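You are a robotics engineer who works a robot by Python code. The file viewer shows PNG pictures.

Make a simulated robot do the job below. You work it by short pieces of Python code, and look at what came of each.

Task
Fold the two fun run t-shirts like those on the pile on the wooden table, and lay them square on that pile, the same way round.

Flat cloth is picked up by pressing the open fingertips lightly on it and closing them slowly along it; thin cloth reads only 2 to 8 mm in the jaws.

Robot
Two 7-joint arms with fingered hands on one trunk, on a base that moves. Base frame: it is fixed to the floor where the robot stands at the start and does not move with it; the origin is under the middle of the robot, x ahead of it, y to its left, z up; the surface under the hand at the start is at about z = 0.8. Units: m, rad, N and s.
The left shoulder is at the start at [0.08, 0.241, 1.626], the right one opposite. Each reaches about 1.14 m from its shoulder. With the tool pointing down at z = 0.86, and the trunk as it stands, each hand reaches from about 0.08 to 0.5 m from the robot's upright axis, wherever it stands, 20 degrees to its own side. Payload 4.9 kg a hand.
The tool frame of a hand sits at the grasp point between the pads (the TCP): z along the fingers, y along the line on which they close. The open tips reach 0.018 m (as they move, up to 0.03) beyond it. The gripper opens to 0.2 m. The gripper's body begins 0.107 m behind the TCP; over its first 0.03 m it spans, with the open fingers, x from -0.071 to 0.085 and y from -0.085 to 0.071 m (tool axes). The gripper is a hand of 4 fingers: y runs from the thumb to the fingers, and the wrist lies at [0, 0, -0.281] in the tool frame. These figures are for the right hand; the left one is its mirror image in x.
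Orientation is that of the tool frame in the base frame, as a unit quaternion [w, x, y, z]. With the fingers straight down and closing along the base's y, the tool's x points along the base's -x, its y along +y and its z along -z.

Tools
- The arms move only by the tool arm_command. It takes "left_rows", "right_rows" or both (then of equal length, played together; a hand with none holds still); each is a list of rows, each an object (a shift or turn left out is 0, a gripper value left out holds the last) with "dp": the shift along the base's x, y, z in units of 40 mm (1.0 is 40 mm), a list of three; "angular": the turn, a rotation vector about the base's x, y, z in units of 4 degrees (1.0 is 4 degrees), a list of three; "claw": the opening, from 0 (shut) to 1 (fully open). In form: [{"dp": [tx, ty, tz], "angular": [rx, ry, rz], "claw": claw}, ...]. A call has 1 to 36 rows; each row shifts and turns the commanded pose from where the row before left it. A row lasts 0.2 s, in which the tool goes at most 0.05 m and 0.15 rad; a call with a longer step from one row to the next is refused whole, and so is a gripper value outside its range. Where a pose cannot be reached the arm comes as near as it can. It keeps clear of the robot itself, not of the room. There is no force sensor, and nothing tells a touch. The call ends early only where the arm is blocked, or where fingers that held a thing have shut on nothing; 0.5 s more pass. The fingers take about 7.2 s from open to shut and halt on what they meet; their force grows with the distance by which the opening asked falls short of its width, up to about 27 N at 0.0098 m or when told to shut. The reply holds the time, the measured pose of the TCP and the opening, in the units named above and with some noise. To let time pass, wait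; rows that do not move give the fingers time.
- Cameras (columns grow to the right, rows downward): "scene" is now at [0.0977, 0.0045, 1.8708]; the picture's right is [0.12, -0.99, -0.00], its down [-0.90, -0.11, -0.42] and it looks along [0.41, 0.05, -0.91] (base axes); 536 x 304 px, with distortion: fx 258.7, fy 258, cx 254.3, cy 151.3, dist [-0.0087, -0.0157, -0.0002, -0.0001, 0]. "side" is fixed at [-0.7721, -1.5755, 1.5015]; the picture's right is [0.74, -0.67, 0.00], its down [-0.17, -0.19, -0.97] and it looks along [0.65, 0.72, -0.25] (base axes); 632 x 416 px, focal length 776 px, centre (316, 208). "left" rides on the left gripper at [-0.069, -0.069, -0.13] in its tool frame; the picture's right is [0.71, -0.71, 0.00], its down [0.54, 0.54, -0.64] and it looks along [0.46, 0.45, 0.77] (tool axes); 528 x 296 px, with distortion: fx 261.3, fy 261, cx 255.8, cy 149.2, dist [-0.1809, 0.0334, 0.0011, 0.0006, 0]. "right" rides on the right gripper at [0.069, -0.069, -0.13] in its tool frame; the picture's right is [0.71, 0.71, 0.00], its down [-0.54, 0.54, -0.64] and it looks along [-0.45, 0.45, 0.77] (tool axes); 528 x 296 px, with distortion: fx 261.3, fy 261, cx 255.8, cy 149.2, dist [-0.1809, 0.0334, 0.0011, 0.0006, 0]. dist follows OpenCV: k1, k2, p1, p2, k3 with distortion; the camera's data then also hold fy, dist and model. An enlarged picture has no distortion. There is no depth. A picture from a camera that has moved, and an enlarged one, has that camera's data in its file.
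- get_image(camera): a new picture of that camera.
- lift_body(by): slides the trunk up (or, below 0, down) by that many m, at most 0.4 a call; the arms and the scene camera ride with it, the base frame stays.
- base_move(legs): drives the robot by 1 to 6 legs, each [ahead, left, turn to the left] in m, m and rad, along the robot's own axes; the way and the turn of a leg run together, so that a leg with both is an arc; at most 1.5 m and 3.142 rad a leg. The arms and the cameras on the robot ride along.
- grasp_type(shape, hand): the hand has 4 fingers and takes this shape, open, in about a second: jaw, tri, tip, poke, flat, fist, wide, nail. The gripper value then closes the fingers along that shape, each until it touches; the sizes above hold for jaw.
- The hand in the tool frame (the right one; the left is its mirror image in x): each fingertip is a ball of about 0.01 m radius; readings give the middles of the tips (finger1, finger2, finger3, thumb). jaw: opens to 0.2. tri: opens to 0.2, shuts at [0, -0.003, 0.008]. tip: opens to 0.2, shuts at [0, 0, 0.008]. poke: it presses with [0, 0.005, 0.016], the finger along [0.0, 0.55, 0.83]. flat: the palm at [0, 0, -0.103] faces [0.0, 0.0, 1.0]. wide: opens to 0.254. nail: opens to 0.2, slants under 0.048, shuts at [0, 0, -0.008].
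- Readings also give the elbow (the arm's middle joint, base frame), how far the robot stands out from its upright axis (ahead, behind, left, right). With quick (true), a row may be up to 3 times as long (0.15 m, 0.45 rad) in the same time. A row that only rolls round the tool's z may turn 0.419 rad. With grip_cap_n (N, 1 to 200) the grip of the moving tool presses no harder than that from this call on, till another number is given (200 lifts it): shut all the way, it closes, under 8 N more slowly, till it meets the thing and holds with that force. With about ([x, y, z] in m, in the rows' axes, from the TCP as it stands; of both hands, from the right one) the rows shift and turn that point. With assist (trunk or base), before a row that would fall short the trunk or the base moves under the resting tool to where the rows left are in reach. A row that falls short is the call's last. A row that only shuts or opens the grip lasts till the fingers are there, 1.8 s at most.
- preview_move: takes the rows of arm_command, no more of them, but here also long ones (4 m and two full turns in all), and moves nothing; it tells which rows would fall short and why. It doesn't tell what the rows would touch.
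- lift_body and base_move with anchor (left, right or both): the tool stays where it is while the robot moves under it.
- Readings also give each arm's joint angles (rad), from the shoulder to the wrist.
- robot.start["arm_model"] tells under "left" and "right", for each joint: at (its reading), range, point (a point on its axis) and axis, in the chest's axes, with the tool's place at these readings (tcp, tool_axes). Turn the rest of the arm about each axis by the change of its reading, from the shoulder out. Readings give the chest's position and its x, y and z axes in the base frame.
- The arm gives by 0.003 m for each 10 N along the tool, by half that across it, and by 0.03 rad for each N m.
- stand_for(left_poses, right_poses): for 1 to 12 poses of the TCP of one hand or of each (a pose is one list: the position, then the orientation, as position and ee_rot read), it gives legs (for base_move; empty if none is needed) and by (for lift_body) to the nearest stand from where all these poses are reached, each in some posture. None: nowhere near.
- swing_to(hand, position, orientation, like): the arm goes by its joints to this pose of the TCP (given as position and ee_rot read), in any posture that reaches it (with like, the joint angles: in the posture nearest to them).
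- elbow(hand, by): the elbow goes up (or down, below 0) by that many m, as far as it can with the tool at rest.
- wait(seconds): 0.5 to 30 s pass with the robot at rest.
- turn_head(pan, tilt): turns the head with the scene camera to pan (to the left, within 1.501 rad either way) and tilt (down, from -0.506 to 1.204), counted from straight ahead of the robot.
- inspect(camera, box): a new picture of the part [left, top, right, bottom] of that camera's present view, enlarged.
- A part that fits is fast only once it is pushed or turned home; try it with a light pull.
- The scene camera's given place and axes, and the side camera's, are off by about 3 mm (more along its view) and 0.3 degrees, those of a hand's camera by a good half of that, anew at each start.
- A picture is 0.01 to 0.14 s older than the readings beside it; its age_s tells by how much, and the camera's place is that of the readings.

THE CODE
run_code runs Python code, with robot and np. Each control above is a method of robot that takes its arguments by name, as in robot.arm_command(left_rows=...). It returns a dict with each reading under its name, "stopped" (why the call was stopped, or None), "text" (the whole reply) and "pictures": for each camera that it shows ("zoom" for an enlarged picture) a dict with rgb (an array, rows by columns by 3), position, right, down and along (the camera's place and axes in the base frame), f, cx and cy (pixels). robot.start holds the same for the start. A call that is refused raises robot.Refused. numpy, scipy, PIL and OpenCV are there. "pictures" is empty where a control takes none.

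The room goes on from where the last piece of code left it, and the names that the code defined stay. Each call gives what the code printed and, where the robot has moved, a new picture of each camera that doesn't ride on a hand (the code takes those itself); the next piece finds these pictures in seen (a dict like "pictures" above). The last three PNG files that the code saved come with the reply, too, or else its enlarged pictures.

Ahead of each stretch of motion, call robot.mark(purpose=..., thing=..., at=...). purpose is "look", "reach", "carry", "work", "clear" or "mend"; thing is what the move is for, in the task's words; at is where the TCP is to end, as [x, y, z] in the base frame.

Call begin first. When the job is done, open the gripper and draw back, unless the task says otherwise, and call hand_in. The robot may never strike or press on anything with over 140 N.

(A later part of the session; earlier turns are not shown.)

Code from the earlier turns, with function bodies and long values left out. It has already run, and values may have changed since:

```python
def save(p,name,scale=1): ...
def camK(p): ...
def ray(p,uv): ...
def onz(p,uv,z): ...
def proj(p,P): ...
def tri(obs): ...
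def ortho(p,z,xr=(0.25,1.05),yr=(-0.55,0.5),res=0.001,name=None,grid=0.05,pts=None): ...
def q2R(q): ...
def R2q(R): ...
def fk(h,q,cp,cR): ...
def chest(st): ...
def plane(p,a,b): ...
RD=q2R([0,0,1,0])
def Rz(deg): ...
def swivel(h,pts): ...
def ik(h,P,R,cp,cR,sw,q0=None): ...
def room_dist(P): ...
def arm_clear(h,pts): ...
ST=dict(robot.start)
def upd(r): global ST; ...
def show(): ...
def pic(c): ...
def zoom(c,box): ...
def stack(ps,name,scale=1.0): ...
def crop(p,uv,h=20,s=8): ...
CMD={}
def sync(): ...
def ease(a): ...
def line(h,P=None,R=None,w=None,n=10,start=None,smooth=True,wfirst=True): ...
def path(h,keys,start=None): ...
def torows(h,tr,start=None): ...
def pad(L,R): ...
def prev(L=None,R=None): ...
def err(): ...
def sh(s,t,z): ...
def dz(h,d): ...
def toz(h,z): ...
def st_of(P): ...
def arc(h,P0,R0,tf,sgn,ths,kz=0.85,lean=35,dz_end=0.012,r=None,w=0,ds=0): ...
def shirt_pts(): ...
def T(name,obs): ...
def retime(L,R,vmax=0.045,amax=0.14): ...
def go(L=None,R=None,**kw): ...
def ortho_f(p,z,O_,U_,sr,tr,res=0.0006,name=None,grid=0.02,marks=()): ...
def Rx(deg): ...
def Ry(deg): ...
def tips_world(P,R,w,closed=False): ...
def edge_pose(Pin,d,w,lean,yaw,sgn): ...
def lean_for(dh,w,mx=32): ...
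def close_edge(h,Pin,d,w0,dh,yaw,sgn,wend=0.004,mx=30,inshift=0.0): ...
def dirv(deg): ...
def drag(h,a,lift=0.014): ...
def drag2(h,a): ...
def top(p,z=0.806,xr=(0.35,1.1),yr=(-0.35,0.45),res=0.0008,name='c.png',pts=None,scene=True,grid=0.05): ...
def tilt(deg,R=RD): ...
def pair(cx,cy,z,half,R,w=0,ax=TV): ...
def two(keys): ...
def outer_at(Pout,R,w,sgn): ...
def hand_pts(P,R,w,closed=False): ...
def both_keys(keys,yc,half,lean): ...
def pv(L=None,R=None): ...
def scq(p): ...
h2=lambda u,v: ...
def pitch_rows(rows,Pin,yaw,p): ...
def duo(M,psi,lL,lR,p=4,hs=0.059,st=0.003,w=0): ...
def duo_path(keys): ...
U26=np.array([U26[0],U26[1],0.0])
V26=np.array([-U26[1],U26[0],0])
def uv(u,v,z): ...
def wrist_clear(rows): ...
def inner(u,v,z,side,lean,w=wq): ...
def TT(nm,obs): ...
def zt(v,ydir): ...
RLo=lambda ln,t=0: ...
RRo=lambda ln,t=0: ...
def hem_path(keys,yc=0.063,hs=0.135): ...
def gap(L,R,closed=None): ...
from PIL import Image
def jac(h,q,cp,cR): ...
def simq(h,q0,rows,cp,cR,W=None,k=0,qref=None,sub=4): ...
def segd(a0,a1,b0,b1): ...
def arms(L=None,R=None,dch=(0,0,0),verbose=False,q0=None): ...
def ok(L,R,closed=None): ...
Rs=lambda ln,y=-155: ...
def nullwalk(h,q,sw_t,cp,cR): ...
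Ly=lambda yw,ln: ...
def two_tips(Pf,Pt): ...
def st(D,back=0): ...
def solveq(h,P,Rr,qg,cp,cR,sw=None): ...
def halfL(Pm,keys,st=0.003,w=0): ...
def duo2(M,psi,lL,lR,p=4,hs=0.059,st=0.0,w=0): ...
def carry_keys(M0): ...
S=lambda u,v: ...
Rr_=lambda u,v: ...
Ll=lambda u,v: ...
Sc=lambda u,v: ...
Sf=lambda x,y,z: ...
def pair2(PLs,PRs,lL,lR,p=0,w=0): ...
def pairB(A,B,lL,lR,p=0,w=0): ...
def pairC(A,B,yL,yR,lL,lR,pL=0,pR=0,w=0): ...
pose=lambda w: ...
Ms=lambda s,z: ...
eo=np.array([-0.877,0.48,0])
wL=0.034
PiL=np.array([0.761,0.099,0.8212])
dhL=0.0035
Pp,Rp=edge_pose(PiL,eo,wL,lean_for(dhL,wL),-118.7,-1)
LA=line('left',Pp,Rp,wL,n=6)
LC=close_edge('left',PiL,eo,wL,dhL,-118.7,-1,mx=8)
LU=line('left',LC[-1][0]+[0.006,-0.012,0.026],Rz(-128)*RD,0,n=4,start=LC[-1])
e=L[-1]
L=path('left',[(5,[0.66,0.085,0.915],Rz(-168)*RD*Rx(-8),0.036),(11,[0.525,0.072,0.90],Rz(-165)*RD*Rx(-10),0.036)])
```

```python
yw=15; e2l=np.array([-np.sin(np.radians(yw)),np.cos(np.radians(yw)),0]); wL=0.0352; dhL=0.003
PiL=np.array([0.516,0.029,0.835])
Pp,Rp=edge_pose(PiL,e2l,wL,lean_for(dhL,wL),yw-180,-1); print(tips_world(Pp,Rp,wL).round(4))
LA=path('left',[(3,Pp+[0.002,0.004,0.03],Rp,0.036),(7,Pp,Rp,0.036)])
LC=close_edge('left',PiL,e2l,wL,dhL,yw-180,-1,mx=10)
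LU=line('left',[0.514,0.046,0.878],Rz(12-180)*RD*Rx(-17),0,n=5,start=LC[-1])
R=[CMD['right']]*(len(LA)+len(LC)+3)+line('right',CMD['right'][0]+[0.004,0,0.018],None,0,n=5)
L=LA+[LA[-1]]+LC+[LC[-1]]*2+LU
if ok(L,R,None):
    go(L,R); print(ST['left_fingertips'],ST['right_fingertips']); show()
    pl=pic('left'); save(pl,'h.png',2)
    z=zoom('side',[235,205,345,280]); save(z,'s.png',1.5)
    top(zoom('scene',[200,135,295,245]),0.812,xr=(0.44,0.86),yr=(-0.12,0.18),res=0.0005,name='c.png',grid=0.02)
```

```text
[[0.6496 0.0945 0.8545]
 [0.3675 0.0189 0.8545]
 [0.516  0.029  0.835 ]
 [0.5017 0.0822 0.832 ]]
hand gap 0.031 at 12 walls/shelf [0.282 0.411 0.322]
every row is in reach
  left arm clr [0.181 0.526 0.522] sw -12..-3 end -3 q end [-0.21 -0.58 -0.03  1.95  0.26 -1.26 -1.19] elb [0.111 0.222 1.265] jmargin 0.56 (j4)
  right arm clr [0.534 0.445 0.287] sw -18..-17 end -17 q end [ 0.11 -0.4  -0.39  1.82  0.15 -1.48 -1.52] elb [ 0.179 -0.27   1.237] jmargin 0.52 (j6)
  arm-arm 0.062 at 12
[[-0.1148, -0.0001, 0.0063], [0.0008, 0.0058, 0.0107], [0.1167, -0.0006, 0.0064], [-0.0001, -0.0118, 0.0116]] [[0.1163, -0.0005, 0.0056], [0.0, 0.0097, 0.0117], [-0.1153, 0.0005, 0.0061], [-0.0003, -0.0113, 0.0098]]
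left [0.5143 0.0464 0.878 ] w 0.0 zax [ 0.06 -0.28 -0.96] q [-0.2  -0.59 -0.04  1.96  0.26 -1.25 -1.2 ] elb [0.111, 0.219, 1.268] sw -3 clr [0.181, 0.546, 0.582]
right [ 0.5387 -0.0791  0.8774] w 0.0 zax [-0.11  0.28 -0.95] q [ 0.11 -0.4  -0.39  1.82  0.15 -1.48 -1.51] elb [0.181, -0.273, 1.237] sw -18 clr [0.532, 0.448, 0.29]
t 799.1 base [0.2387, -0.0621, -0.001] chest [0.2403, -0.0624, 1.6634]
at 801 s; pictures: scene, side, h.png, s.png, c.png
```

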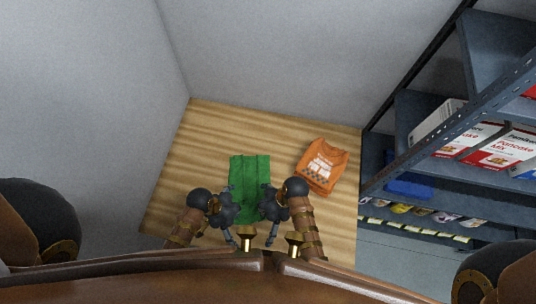

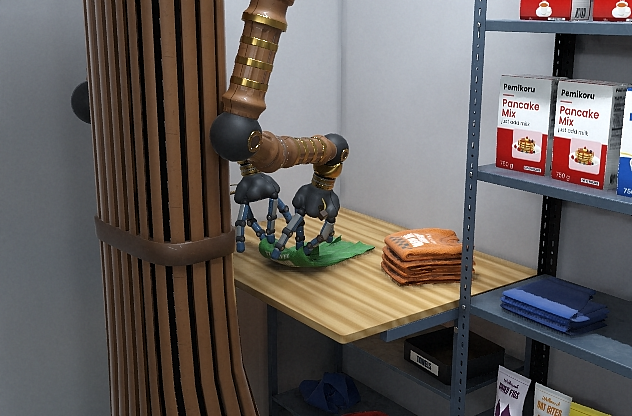

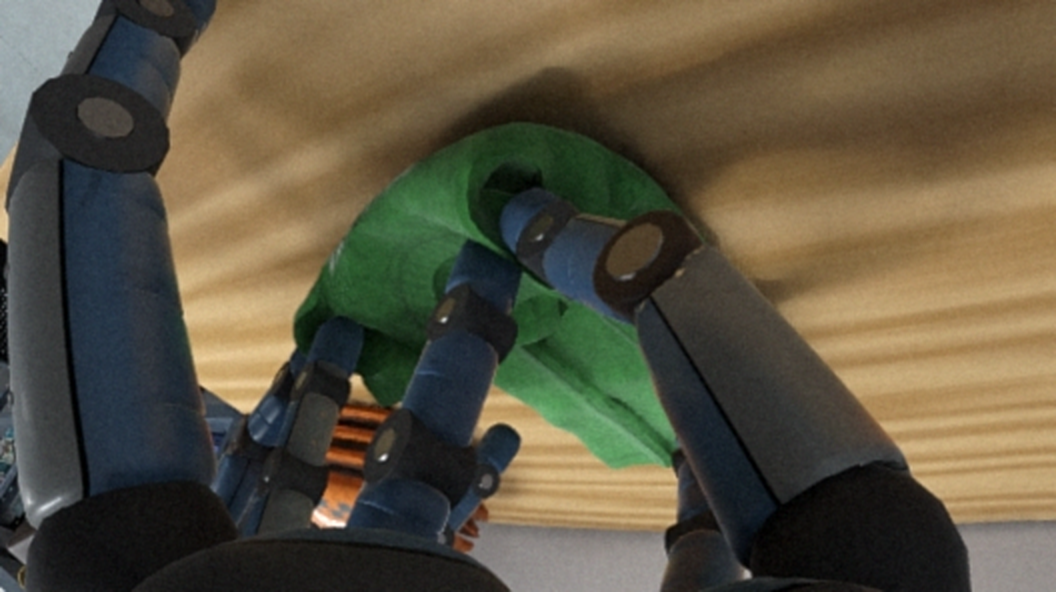

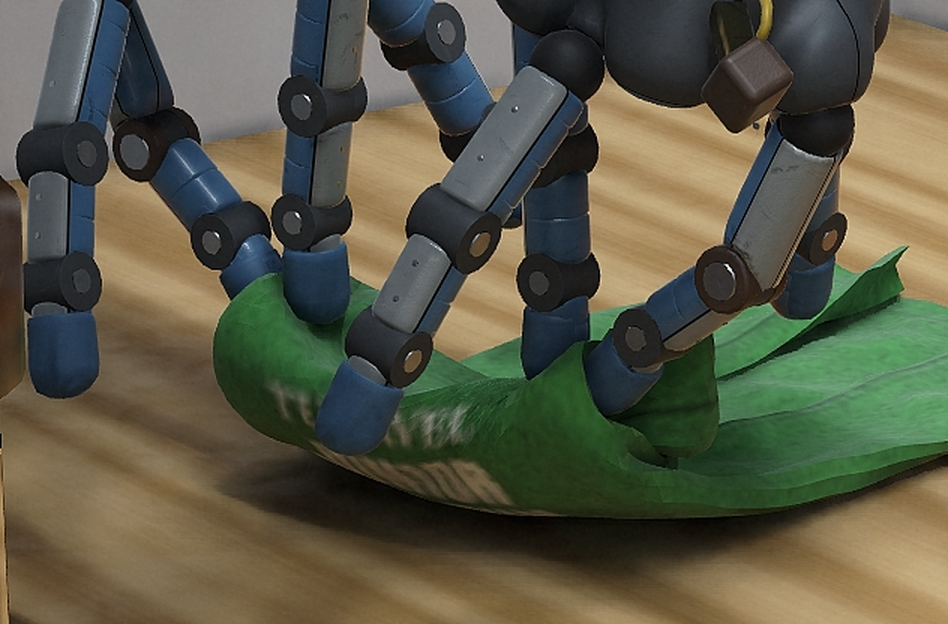

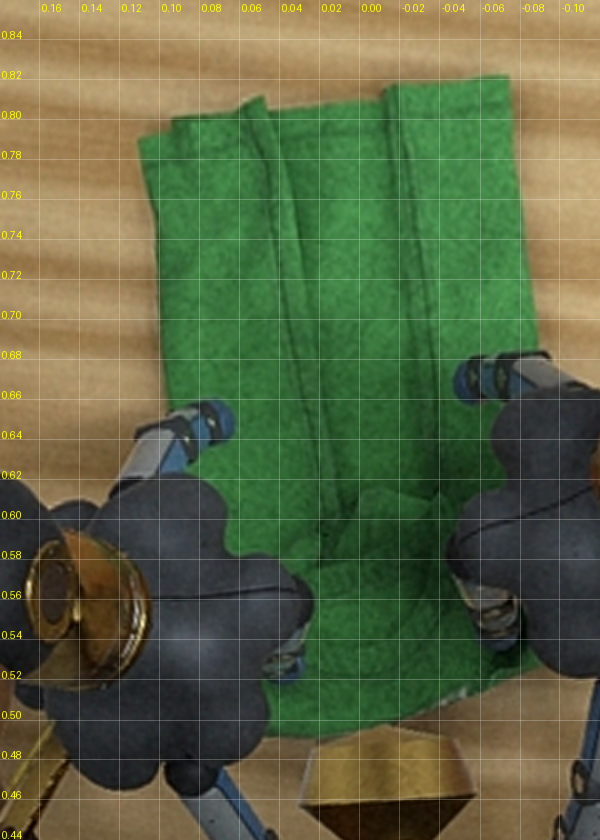

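```python
psi=8.5; e1=np.array([np.cos(np.radians(psi)),np.sin(np.radians(psi)),0]); e2=np.array([-e1[1],e1[0],0])
F0=np.array([0.606,-0.008,0]); Ms=lambda s,z: F0+e1*s+[0,0,z]
keys=[(4,duo2(Ms(-0.05,0.93),10,18,18,2,0.064)),(8,duo2(Ms(0.005,0.957),9,18,18,0,0.064)),(12,duo2(Ms(0.075,0.938),psi,18,18,0,0.065)),(16,duo2(Ms(0.128,0.892),psi,18,18,2,0.066)),(19,duo2(Ms(0.146,0.866),psi,18,18,3,0.067))]
L,R=duo_path(keys)
if ok(L,R,True):
    robot.mark(purpose='work',thing='green t-shirt: fold it in half',at=list(np.round(L[-1][0],3)))
    go(L,R); show(); print(ST['left_fingertips'],ST['right_fingertips'])
    pl=pic('left'); pr=pic('right'); stack([pl,pr],'h.png',1.3)
    z=zoom('side',[265,200,385,280]); save(z,'s.png',1.7)
    top(zoom('scene',[205,135,295,215]),0.82,xr=(0.56,0.86),yr=(-0.14,0.16),res=0.0004,name='c.png',grid=0.02)
```

```text
hand gap 0.050 at 0 walls/shelf [0.234 0.191 0.31 ]
every row is in reach
  left arm clr [0.181 0.301 0.575] sw -3..2 end 0 q end [-0.18 -0.05  0.14  1.52  0.33 -1.47 -1.41] elb [0.335 0.182 1.215] jmargin 0.45 (j6)
  right arm clr [0.494 0.229 0.216] sw -17..6 end 6 q end [ 0.1   0.14 -0.51  1.32  0.39 -1.42 -1.36] elb [ 0.414 -0.291  1.227] jmargin 0.37 (j6)
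  arm-arm 0.091 at 0
left [0.7416 0.0803 0.866 ] w 0.0 zax [ 0.   -0.31 -0.95] q [-0.19 -0.07  0.16  1.54  0.33 -1.47 -1.41] elb [0.332, 0.182, 1.215] sw 1 clr [0.194, 0.305, 0.597]
right [ 0.7612 -0.0522  0.8655] w 0.0 zax [-0.1   0.3  -0.95] q [ 0.07  0.12 -0.48  1.34  0.38 -1.43 -1.35] elb [0.411, -0.292, 1.224] sw 5 clr [0.491, 0.233, 0.22]
t 805.9 base [0.2387, -0.0621, -0.001] chest [0.2444, -0.0625, 1.6634]
[[-0.1148, -0.0001, 0.0063], [0.0008, 0.0058, 0.0107], [0.1167, -0.0006, 0.0064], [-0.0001, -0.0118, 0.0116]] [[0.1163, -0.0005, 0.0056], [0.0008, 0.0088, 0.0121], [-0.1153, 0.0005, 0.0061], [0.0, -0.0105, 0.0099]]
at 807 s; pictures: scene, side, h.png, s.png, c.png
```

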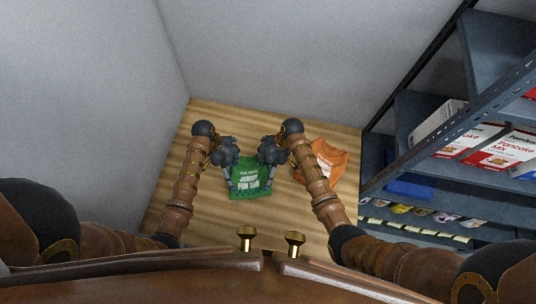

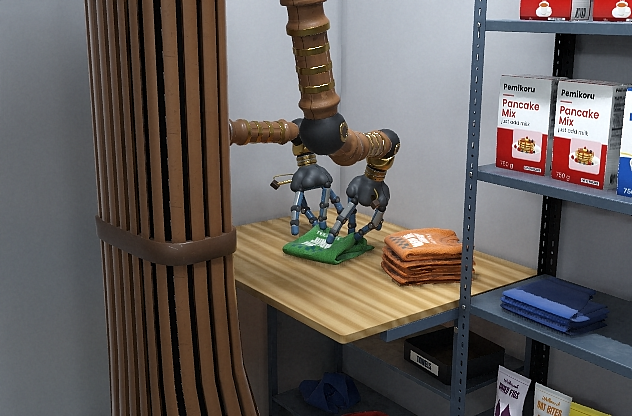

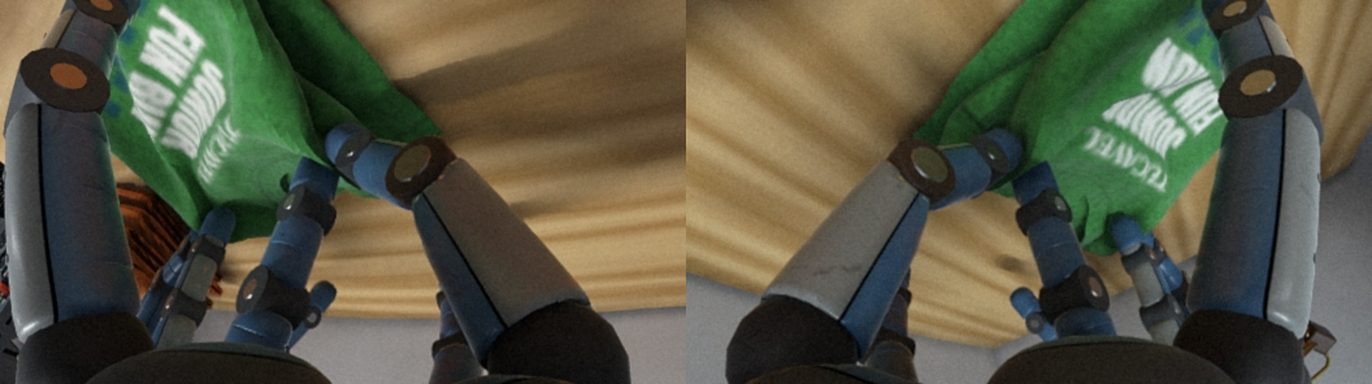

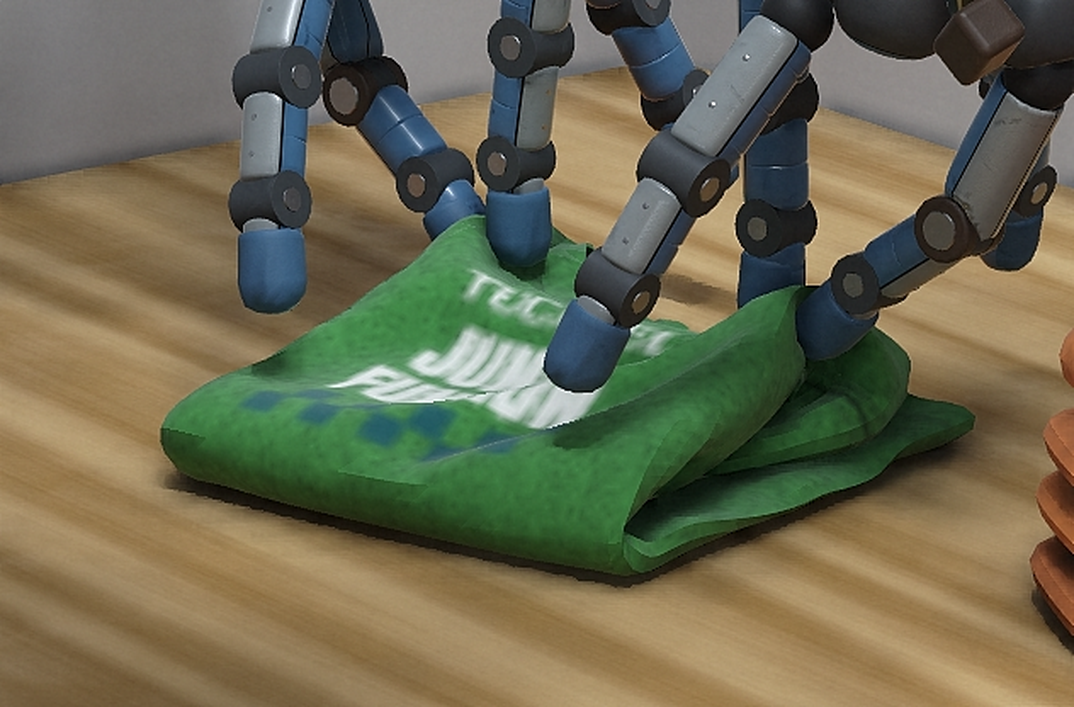

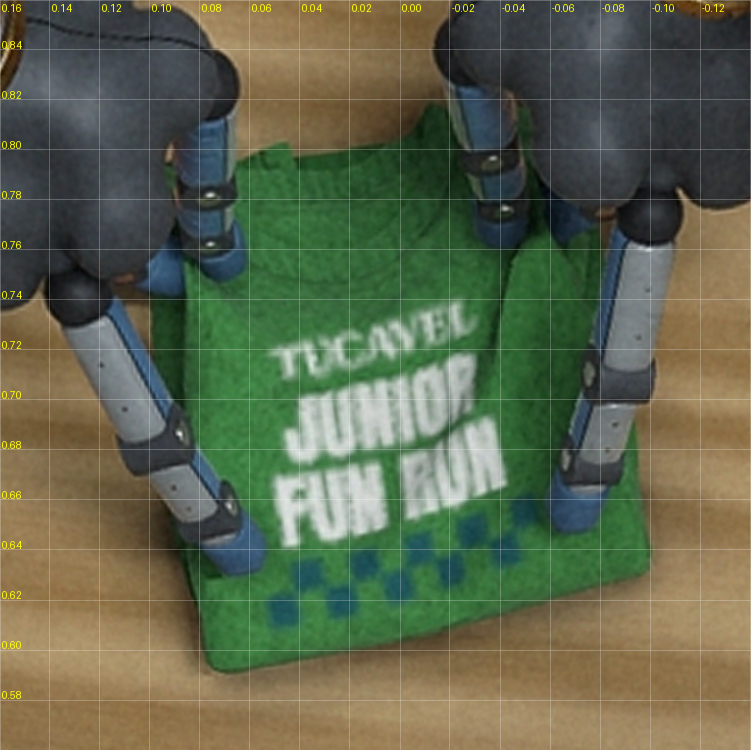

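```python
L,R=duo_path([(5,duo2(Ms(0.157,0.846),psi,16,16,4,0.070,st=0.005))])
L+=[[L[-1][0],L[-1][1],0.026]]*6; R+=[[R[-1][0],R[-1][1],0.026]]*6
a,b=duo2(Ms(0.158,0.895),psi,13,13,3,0.079,w=0.05)
L+=path('left',[(2,L[-1][0]+e2*0.003+[0,0,0.015],None,0.026),(6,)+a],start=L[-1]); R+=path('right',[(2,R[-1][0]-e2*0.003+[0,0,0.015],None,0.026),(6,)+b],start=R[-1])
if ok(L,R,False):
    robot.mark(purpose='clear',thing='green t-shirt: let go of the shoulders',at=list(np.round(L[-1][0],3)))
    go(L,R); show()
    pl=pic('left'); pr=pic('right'); Image.fromarray(np.vstack([pl['rgb'],pr['rgb']])).resize((1056,1184),Image.LANCZOS).save('h.png')
    z=zoom('side',[275,210,385,280]); save(z,'s.png',1.7)
    top(zoom('scene',[205,135,295,215]),0.82,xr=(0.56,0.86),yr=(-0.14,0.16),res=0.0004,name='c.png',grid=0.02)
```

```text
hand gap 0.034 at 13 walls/shelf [0.227 0.144 0.333]
every row is in reach
  left arm clr [0.193 0.279 0.588] sw -0..1 end 0 q end [-0.2  -0.04  0.15  1.59  0.24 -1.56 -1.36] elb [0.344 0.181 1.215] jmargin 0.44 (j6)
  right arm clr [0.48  0.219 0.214] sw 5..7 end 6 q end [ 0.06  0.15 -0.5   1.39  0.31 -1.52 -1.3 ] elb [ 0.422 -0.289  1.227] jmargin 0.49 (j6)
  arm-arm 0.097 at 4
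left [0.7517 0.0932 0.8951] w 0.049 zax [-0.01 -0.23 -0.97] q [-0.2  -0.05  0.15  1.61  0.24 -1.56 -1.37] elb [0.341, 0.18, 1.215] sw 0 clr [0.194, 0.29, 0.589]
right [ 0.7755 -0.0624  0.8941] w 0.0496 zax [-0.08  0.22 -0.97] q [ 0.06  0.14 -0.49  1.4   0.3  -1.52 -1.3 ] elb [0.42, -0.291, 1.226] sw 6 clr [0.479, 0.222, 0.219]
t 811.5 base [0.2387, -0.0621, -0.001] chest [0.2446, -0.0625, 1.6634]
at 812 s; pictures: scene, side, h.png, s.png, c.png
```

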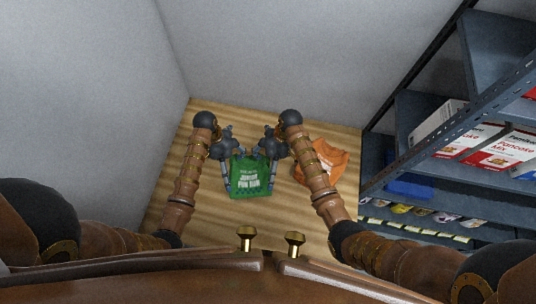

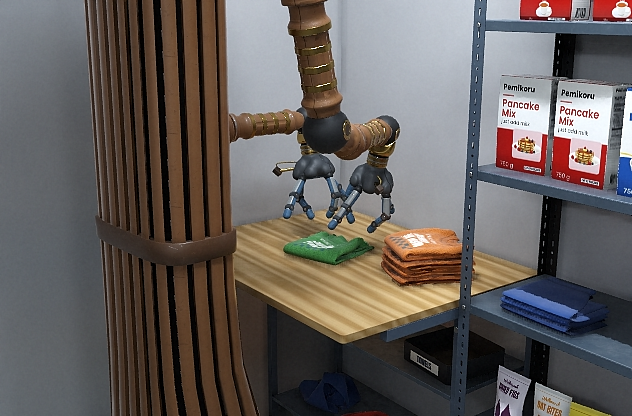

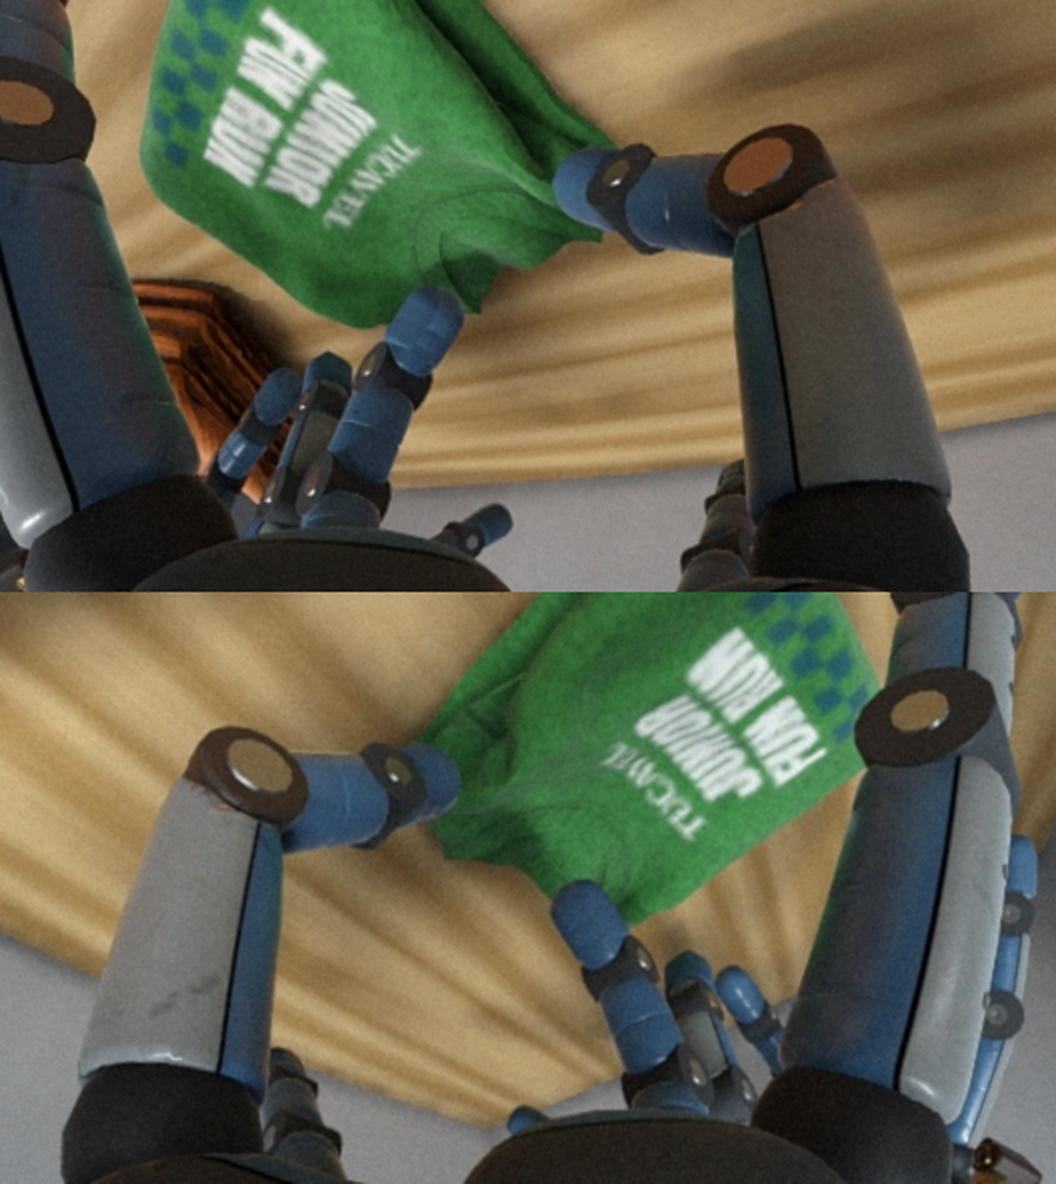

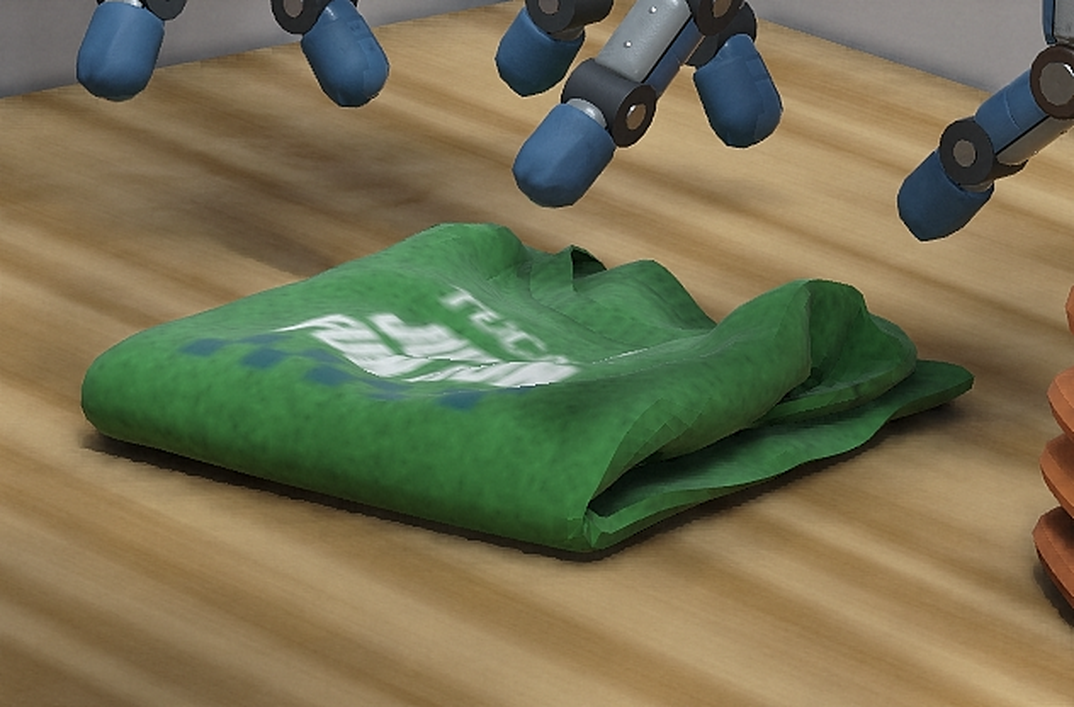

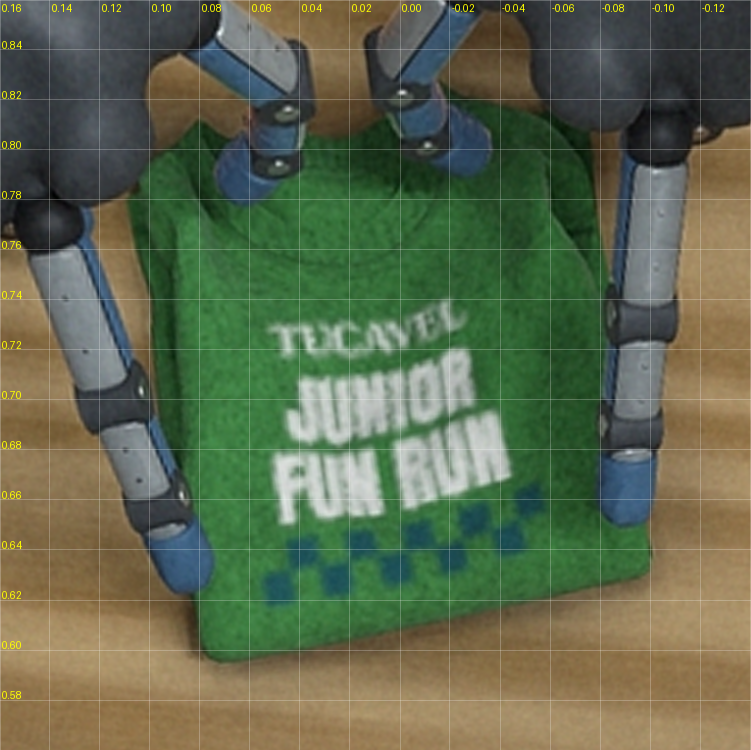

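```python
psi=9.5; e1=np.array([np.cos(np.radians(psi)),np.sin(np.radians(psi)),0]); e2=np.array([-e1[1],e1[0],0])
M0=np.array([0.765,0.0125,0]); w0=0.056; dh=0.0138
PiL=M0+e2*0.040+[0,0,0.8225]; PiR=M0-e2*0.040+[0,0,0.8225]
sL=pitch_rows([list(edge_pose(PiL,e2,w0,lean_for(dh,w0),psi-180,-1))+[w0]],PiL,psi,3)[0]
sR=pitch_rows([list(edge_pose(PiR,-e2,w0,lean_for(dh,w0),psi,-1))+[w0]],PiR,psi,3)[0]
print(tips_world(*sL).round(4)); print(tips_world(*sR).round(4))
LA=line('left',sL[0],sL[1],w0,n=8); RA=line('right',sR[0],sR[1],w0,n=8)
def tipsnow(h):
    return np.array(ST[h+'_position'])+q2R(ST[h+'_ee_rot']).apply(ST[h+'_fingertips'])
if ok(LA,RA,False):
    robot.mark(purpose='reach',thing='green t-shirt: both side edges, to carry it',at=list(np.round(sL[0],3)))
    go(LA,RA)
    for h in('left','right'): print(h,ST[h+'_position'],np.round(CMD[h][0],4),ST[h+'_fingertips'],'\n',tipsnow(h).round(4)[[1,3]])
    pl=pic('left'); pr=pic('right'); Image.fromarray(np.vstack([pl['rgb'],pr['rgb']])).resize((1056,1184),Image.LANCZOS).save('h.png')
    z=zoom('side',[275,205,385,280]); save(z,'s.png',1.7)
    sc=zoom('scene',[222,145,282,200]); save(sc,'c.png',2)
```

```text
[[0.8961 0.1168 0.8286]
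 [0.6085 0.0686 0.8439]
 [0.7584 0.052  0.8225]
 [0.7454 0.1255 0.8087]]
[[ 0.6353 -0.0915  0.8439]
 [ 0.9229 -0.0434  0.8286]
 [ 0.7716 -0.027   0.8225]
 [ 0.7832 -0.1008  0.8087]]
hand gap 0.029 at 7 walls/shelf [0.227 0.141 0.333]
every row is in reach
  left arm clr [0.194 0.282 0.574] sw -0..0 end -0 q end [-0.21  0.    0.13  1.38  0.19 -1.39 -1.35] elb [0.361 0.176 1.216] jmargin 0.45 (j6)
  right arm clr [0.469 0.217 0.216] sw 6..9 end 9 q end [ 0.01  0.21 -0.51  1.15  0.3  -1.34 -1.32] elb [ 0.448 -0.284  1.235] jmargin 0.50 (j6)
  arm-arm 0.088 at 7
left [0.7531, 0.0908, 0.8248] [0.752  0.0902 0.8235] [[-0.1458, 0.0003, -0.0129], [-0.0007, 0.0365, 0.0076], [0.1459, -0.0007, -0.0133], [0.0, -0.0369, 0.0079]] 
 [[0.7584 0.0539 0.8237]
 [0.7468 0.1252 0.8106]]
right [0.7798, -0.0657, 0.825] [ 0.7781 -0.0652  0.8235] [[0.1441, 0.0005, -0.0113], [0.0007, 0.0378, 0.0089], [-0.1463, -0.0008, -0.0128], [0.0004, -0.0356, 0.0071]] 
 [[ 0.7728 -0.0275  0.8229]
 [ 0.7841 -0.0992  0.8118]]
at 814 s; pictures: scene, side, h.png, s.png, c.png
```

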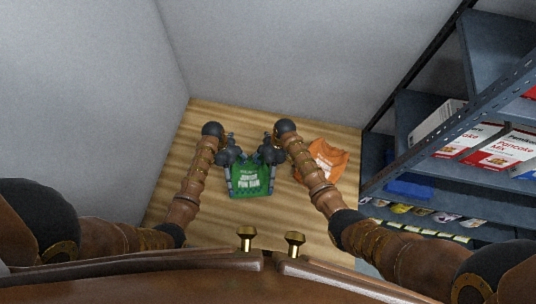

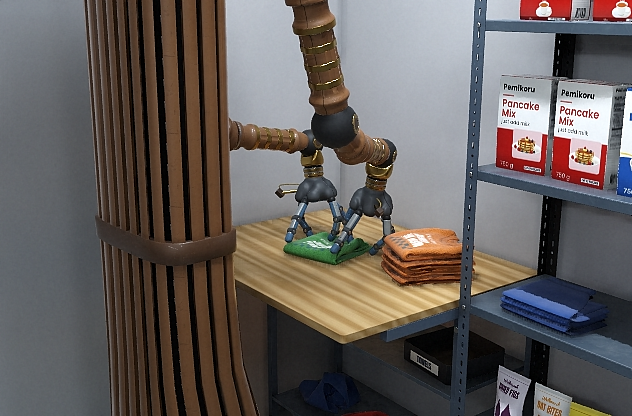

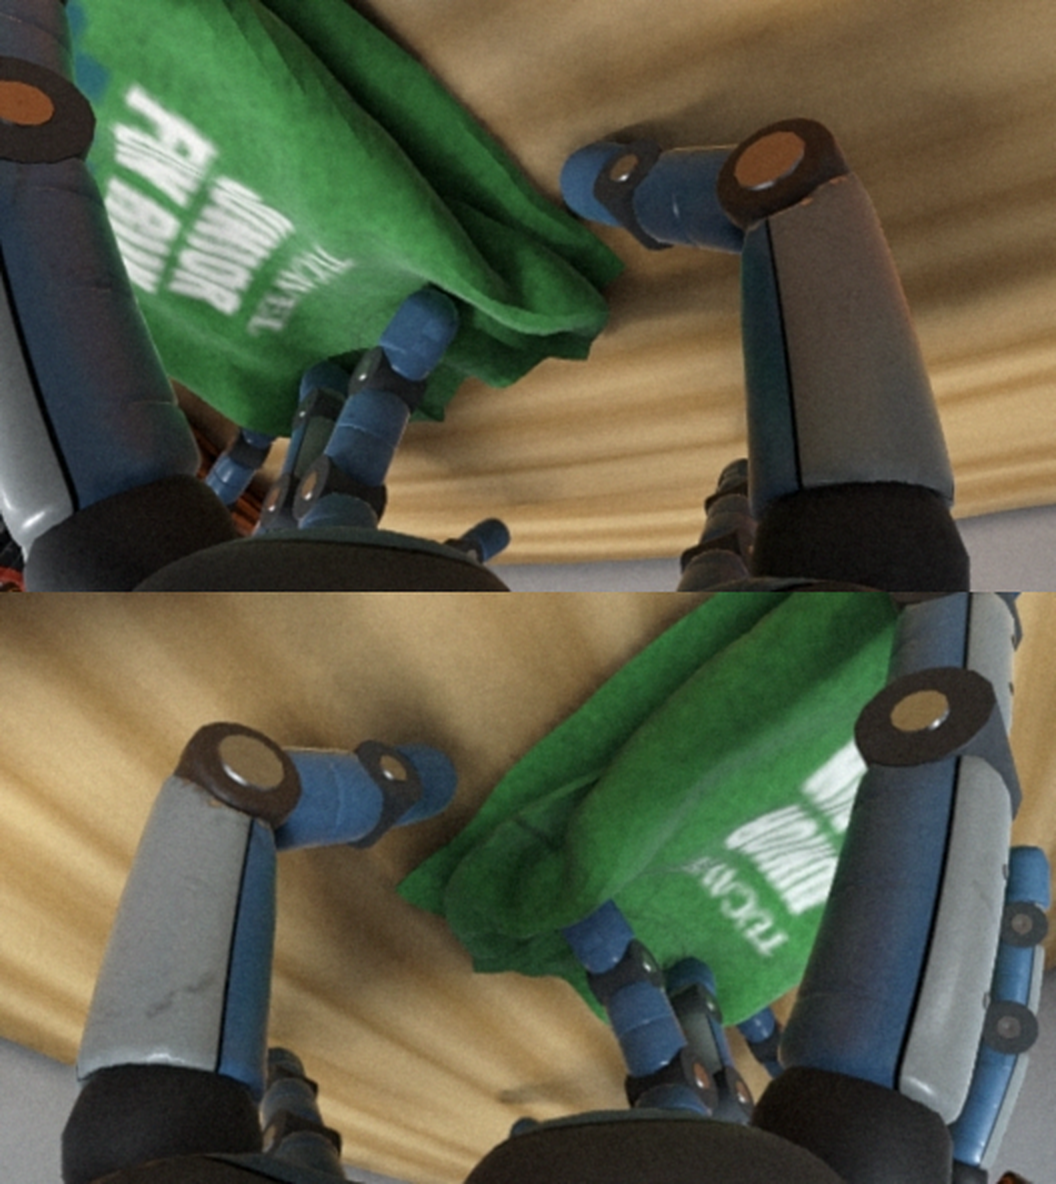

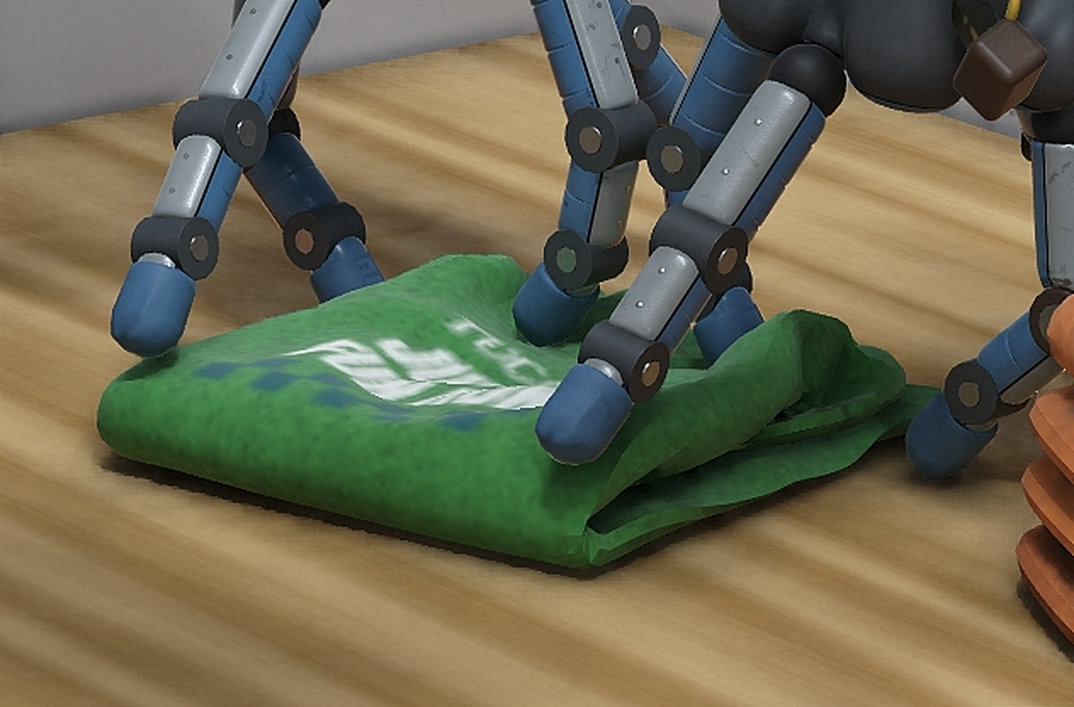

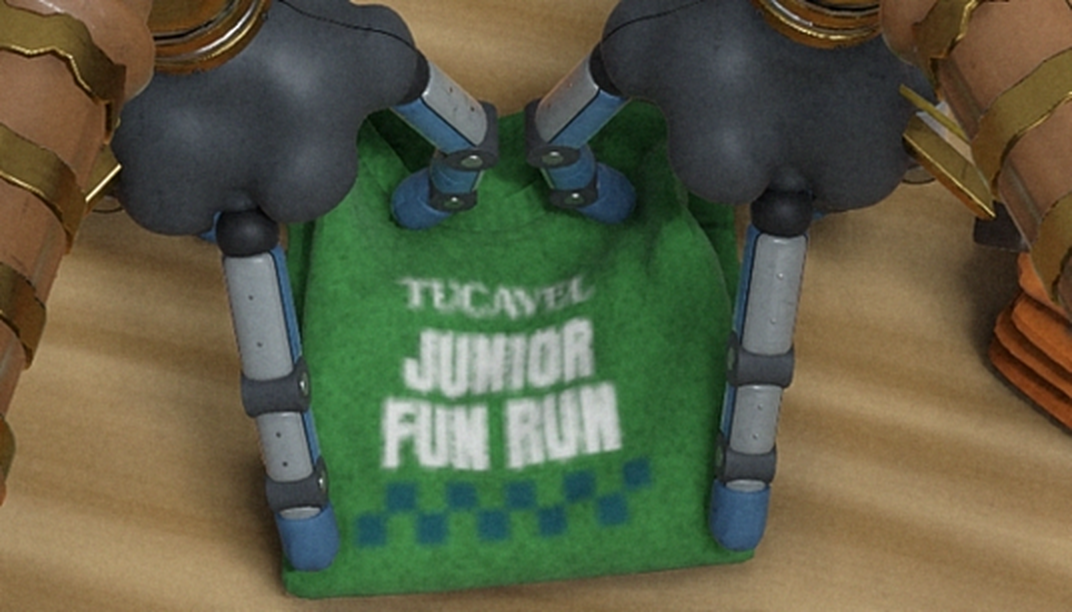

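```python
dh=0.012
PiL=M0+e2*0.040+[0,0,0.8208]; PiR=M0-e2*0.040+[0,0,0.8208]
sL=pitch_rows([list(edge_pose(PiL,e2,w0,lean_for(dh,w0),psi-180,-1))+[w0]],PiL,psi,3)[0]
sR=pitch_rows([list(edge_pose(PiR,-e2,w0,lean_for(dh,w0),psi,-1))+[w0]],PiR,psi,3)[0]
LC=pitch_rows(close_edge('left',PiL,e2,0.054,dh,psi-180,-1,mx=26),PiL,psi,3); RC=pitch_rows(close_edge('right',PiR,-e2,0.054,dh,psi,-1,mx=22),PiR,psi,3)
camR=lambda r: r[0]+r[1].apply([0.069,-0.069,-0.13])
c=camR(RC[-1]); print('cam',c.round(3),'u,v',round(c[:2]@U26[:2],3),round(c[:2]@V26[:2],3))
gap([sL],[sR],False)
if ok([sL]+LC,[sR]+RC,True):
    go([sL]*2+LC+[LC[-1]]*3,[sR]*2+RC+[RC[-1]]*3); show()
    for h in('left','right'): t=np.array(ST[h+'_fingertips']); print(h,t.tolist(),'gap %.4f'%np.linalg.norm(t[1]-t[3]))
    pl=pic('left'); pr=pic('right'); Image.fromarray(np.vstack([pl['rgb'],pr['rgb']])).resize((1056,1184),Image.LANCZOS).save('h.png')
    z=zoom('side',[275,200,405,285]); save(z,'s.png',1.7)
    sc=zoom('scene',[222,145,312,205]); save(sc,'c.png',2)
```

```text
cam [ 0.73  -0.163  0.922] u,v 0.727 0.174
hand gap 0.026 at 0 walls/shelf [0.236 0.141 0.338]
hand gap 0.026 at 0 walls/shelf [0.235 0.172 0.338]
every row is in reach
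  left arm clr [0.172 0.281 0.568] sw -0..-0 end -0 q end [-0.16  0.    0.18  1.32  0.47 -1.33 -1.53] elb [0.359 0.181 1.217] jmargin 0.61 (j6)
  right arm clr [0.463 0.21  0.201] sw 10..11 end 10 q end [ 0.07  0.22 -0.53  1.1   0.52 -1.27 -1.43] elb [ 0.449 -0.291  1.236] jmargin 0.67 (j6)
  arm-arm 0.078 at 3
left [0.7572 0.0671 0.8232] w 0.0003 zax [ 0.03 -0.44 -0.9 ] q [-0.15 -0.01  0.18  1.34  0.47 -1.34 -1.53] elb [0.356, 0.18, 1.216] sw 0 clr [0.17, 0.299, 0.615]
right [ 0.776  -0.0412  0.8236] w 0.0 zax [-0.11  0.36 -0.93] q [ 0.07  0.21 -0.52  1.12  0.51 -1.28 -1.43] elb [0.447, -0.293, 1.234] sw 9 clr [0.496, 0.214, 0.204]
t 817.7 base [0.2387, -0.0621, -0.001] chest [0.2439, -0.0626, 1.664]
left [[-0.1166, 0.0002, 0.0061], [-0.0004, 0.0118, 0.0089], [0.1162, -0.0004, 0.0057], [-0.0004, -0.0106, 0.0083]] gap 0.0224
right [[0.1265, 0.0001, 0.0021], [-0.0006, 0.0121, 0.0097], [-0.1199, -0.0013, 0.0051], [0.0001, -0.0091, 0.0101]] gap 0.0212
at 820 s; pictures: scene, side, h.png, s.png, c.png
```

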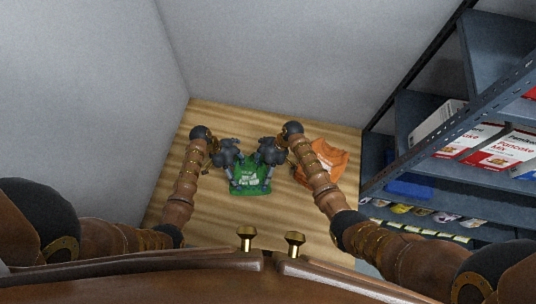

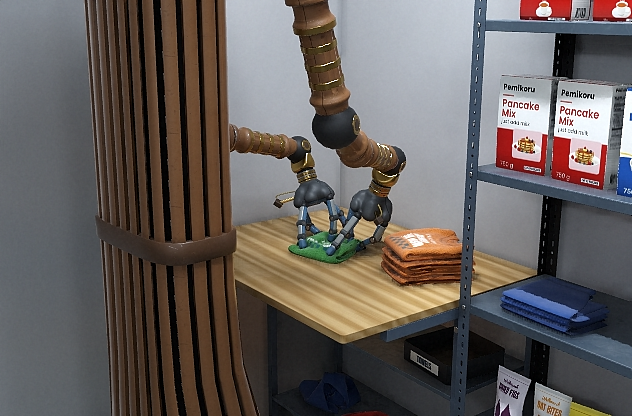

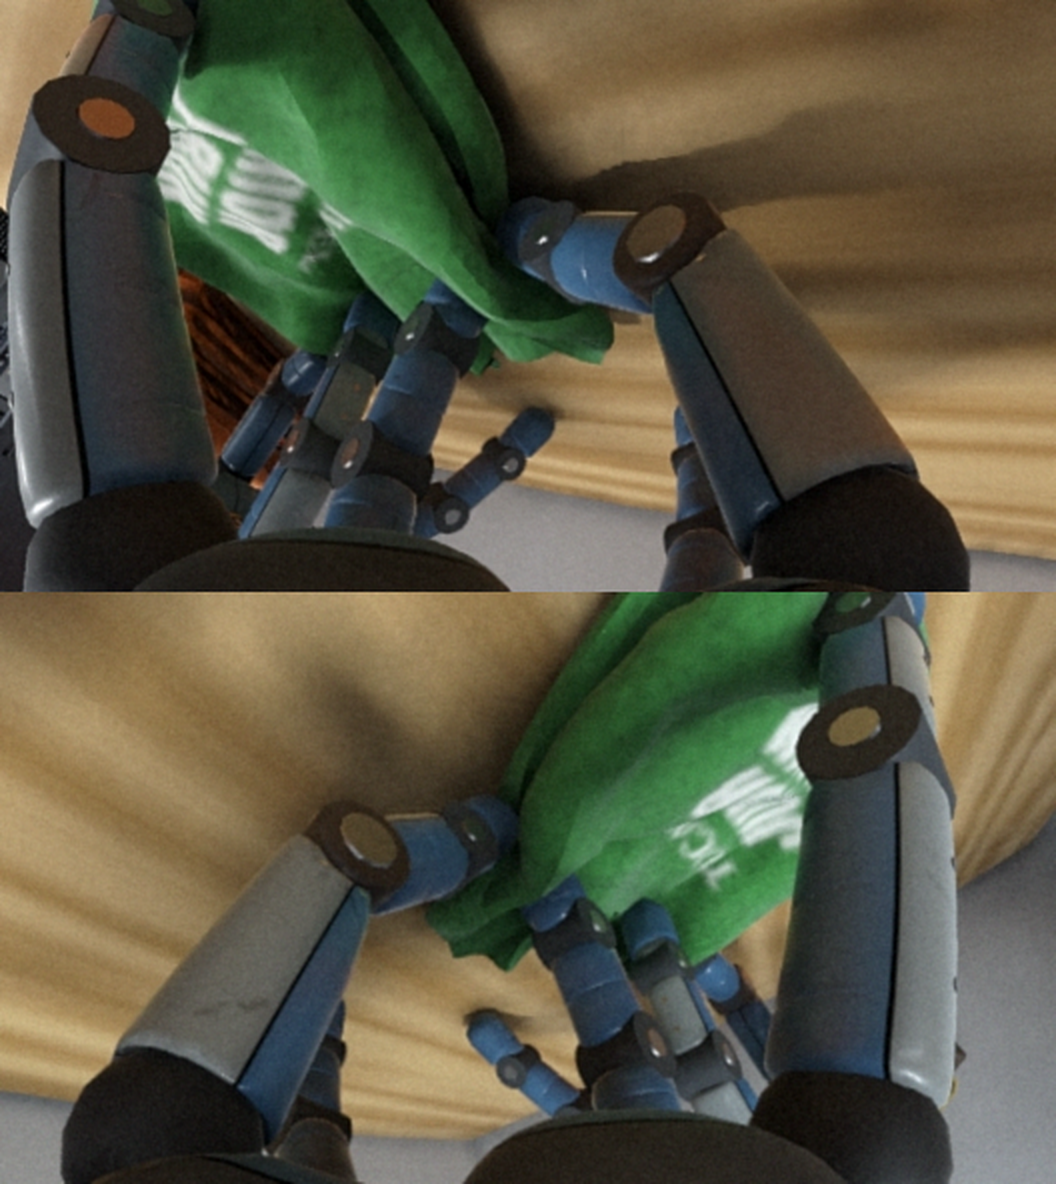

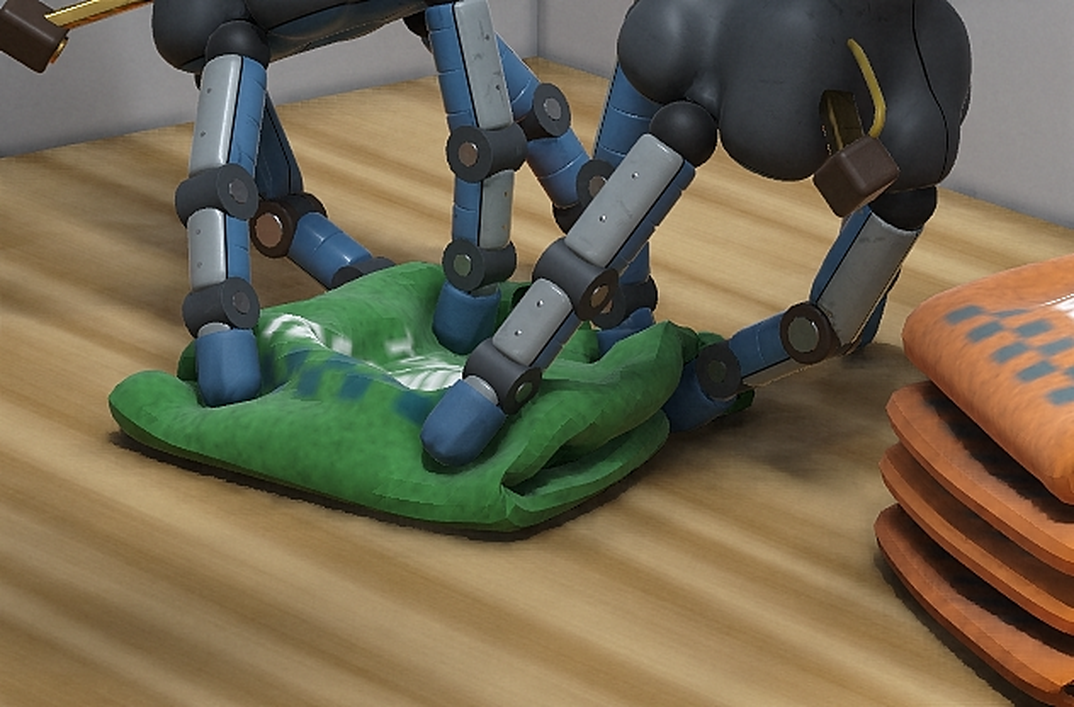

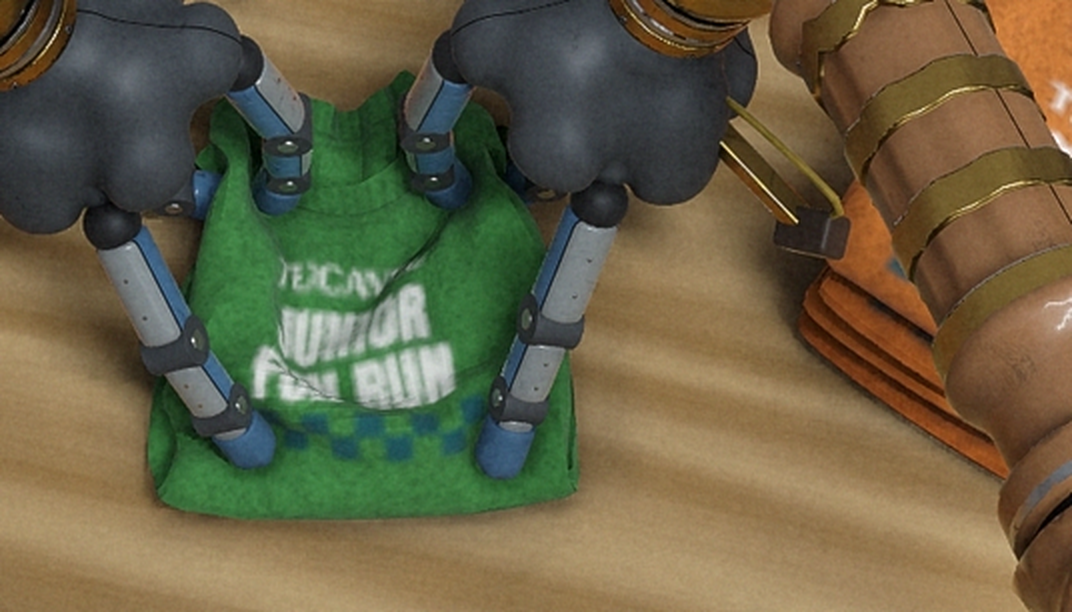

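```python
show()
for h in ('left','right'):
    t=tipsnow(h); print(h,t.round(4),np.linalg.norm(t[1]-t[3]))
a=pic('left');b=pic('right');s=zoom('scene',[200,105,380,207]);d=zoom('side',[330,190,480,290])
stack([a,b,s,d],'a.png',1.3)
Mg=(CMD['left'][0]+CMD['right'][0])/2; hs=np.linalg.norm(CMD['left'][0]-CMD['right'][0])/2; print(Mg,hs)
```

```text
left [0.7572 0.0671 0.8232] w 0.0003 zax [ 0.03 -0.44 -0.9 ] q [-0.15 -0.01  0.18  1.34  0.47 -1.34 -1.53] elb [0.356, 0.18, 1.216] sw 0 clr [0.17, 0.299, 0.615]
right [ 0.776  -0.0412  0.8236] w 0.0 zax [-0.11  0.36 -0.93] q [ 0.07  0.21 -0.52  1.12  0.51 -1.28 -1.43] elb [0.447, -0.293, 1.234] sw 9 clr [0.496, 0.214, 0.204]
t 817.7 base [0.2387, -0.0621, -0.001] chest [0.2439, -0.0626, 1.664]
left [[0.6426 0.0449 0.8237]
 [0.7591 0.0527 0.8203]
 [0.8717 0.0843 0.812 ]
 [0.7552 0.0728 0.8112]] 0.022408034273447588
right [[ 0.6511 -0.0607  0.8286]
 [ 0.774  -0.0265  0.8191]
 [ 0.8938 -0.0213  0.8119]
 [ 0.776  -0.0459  0.8108]] 0.021215324649884616
[0.76511125 0.01260451 0.82322272] 0.054210048854261686
at 823 s; pictures: a.png
```

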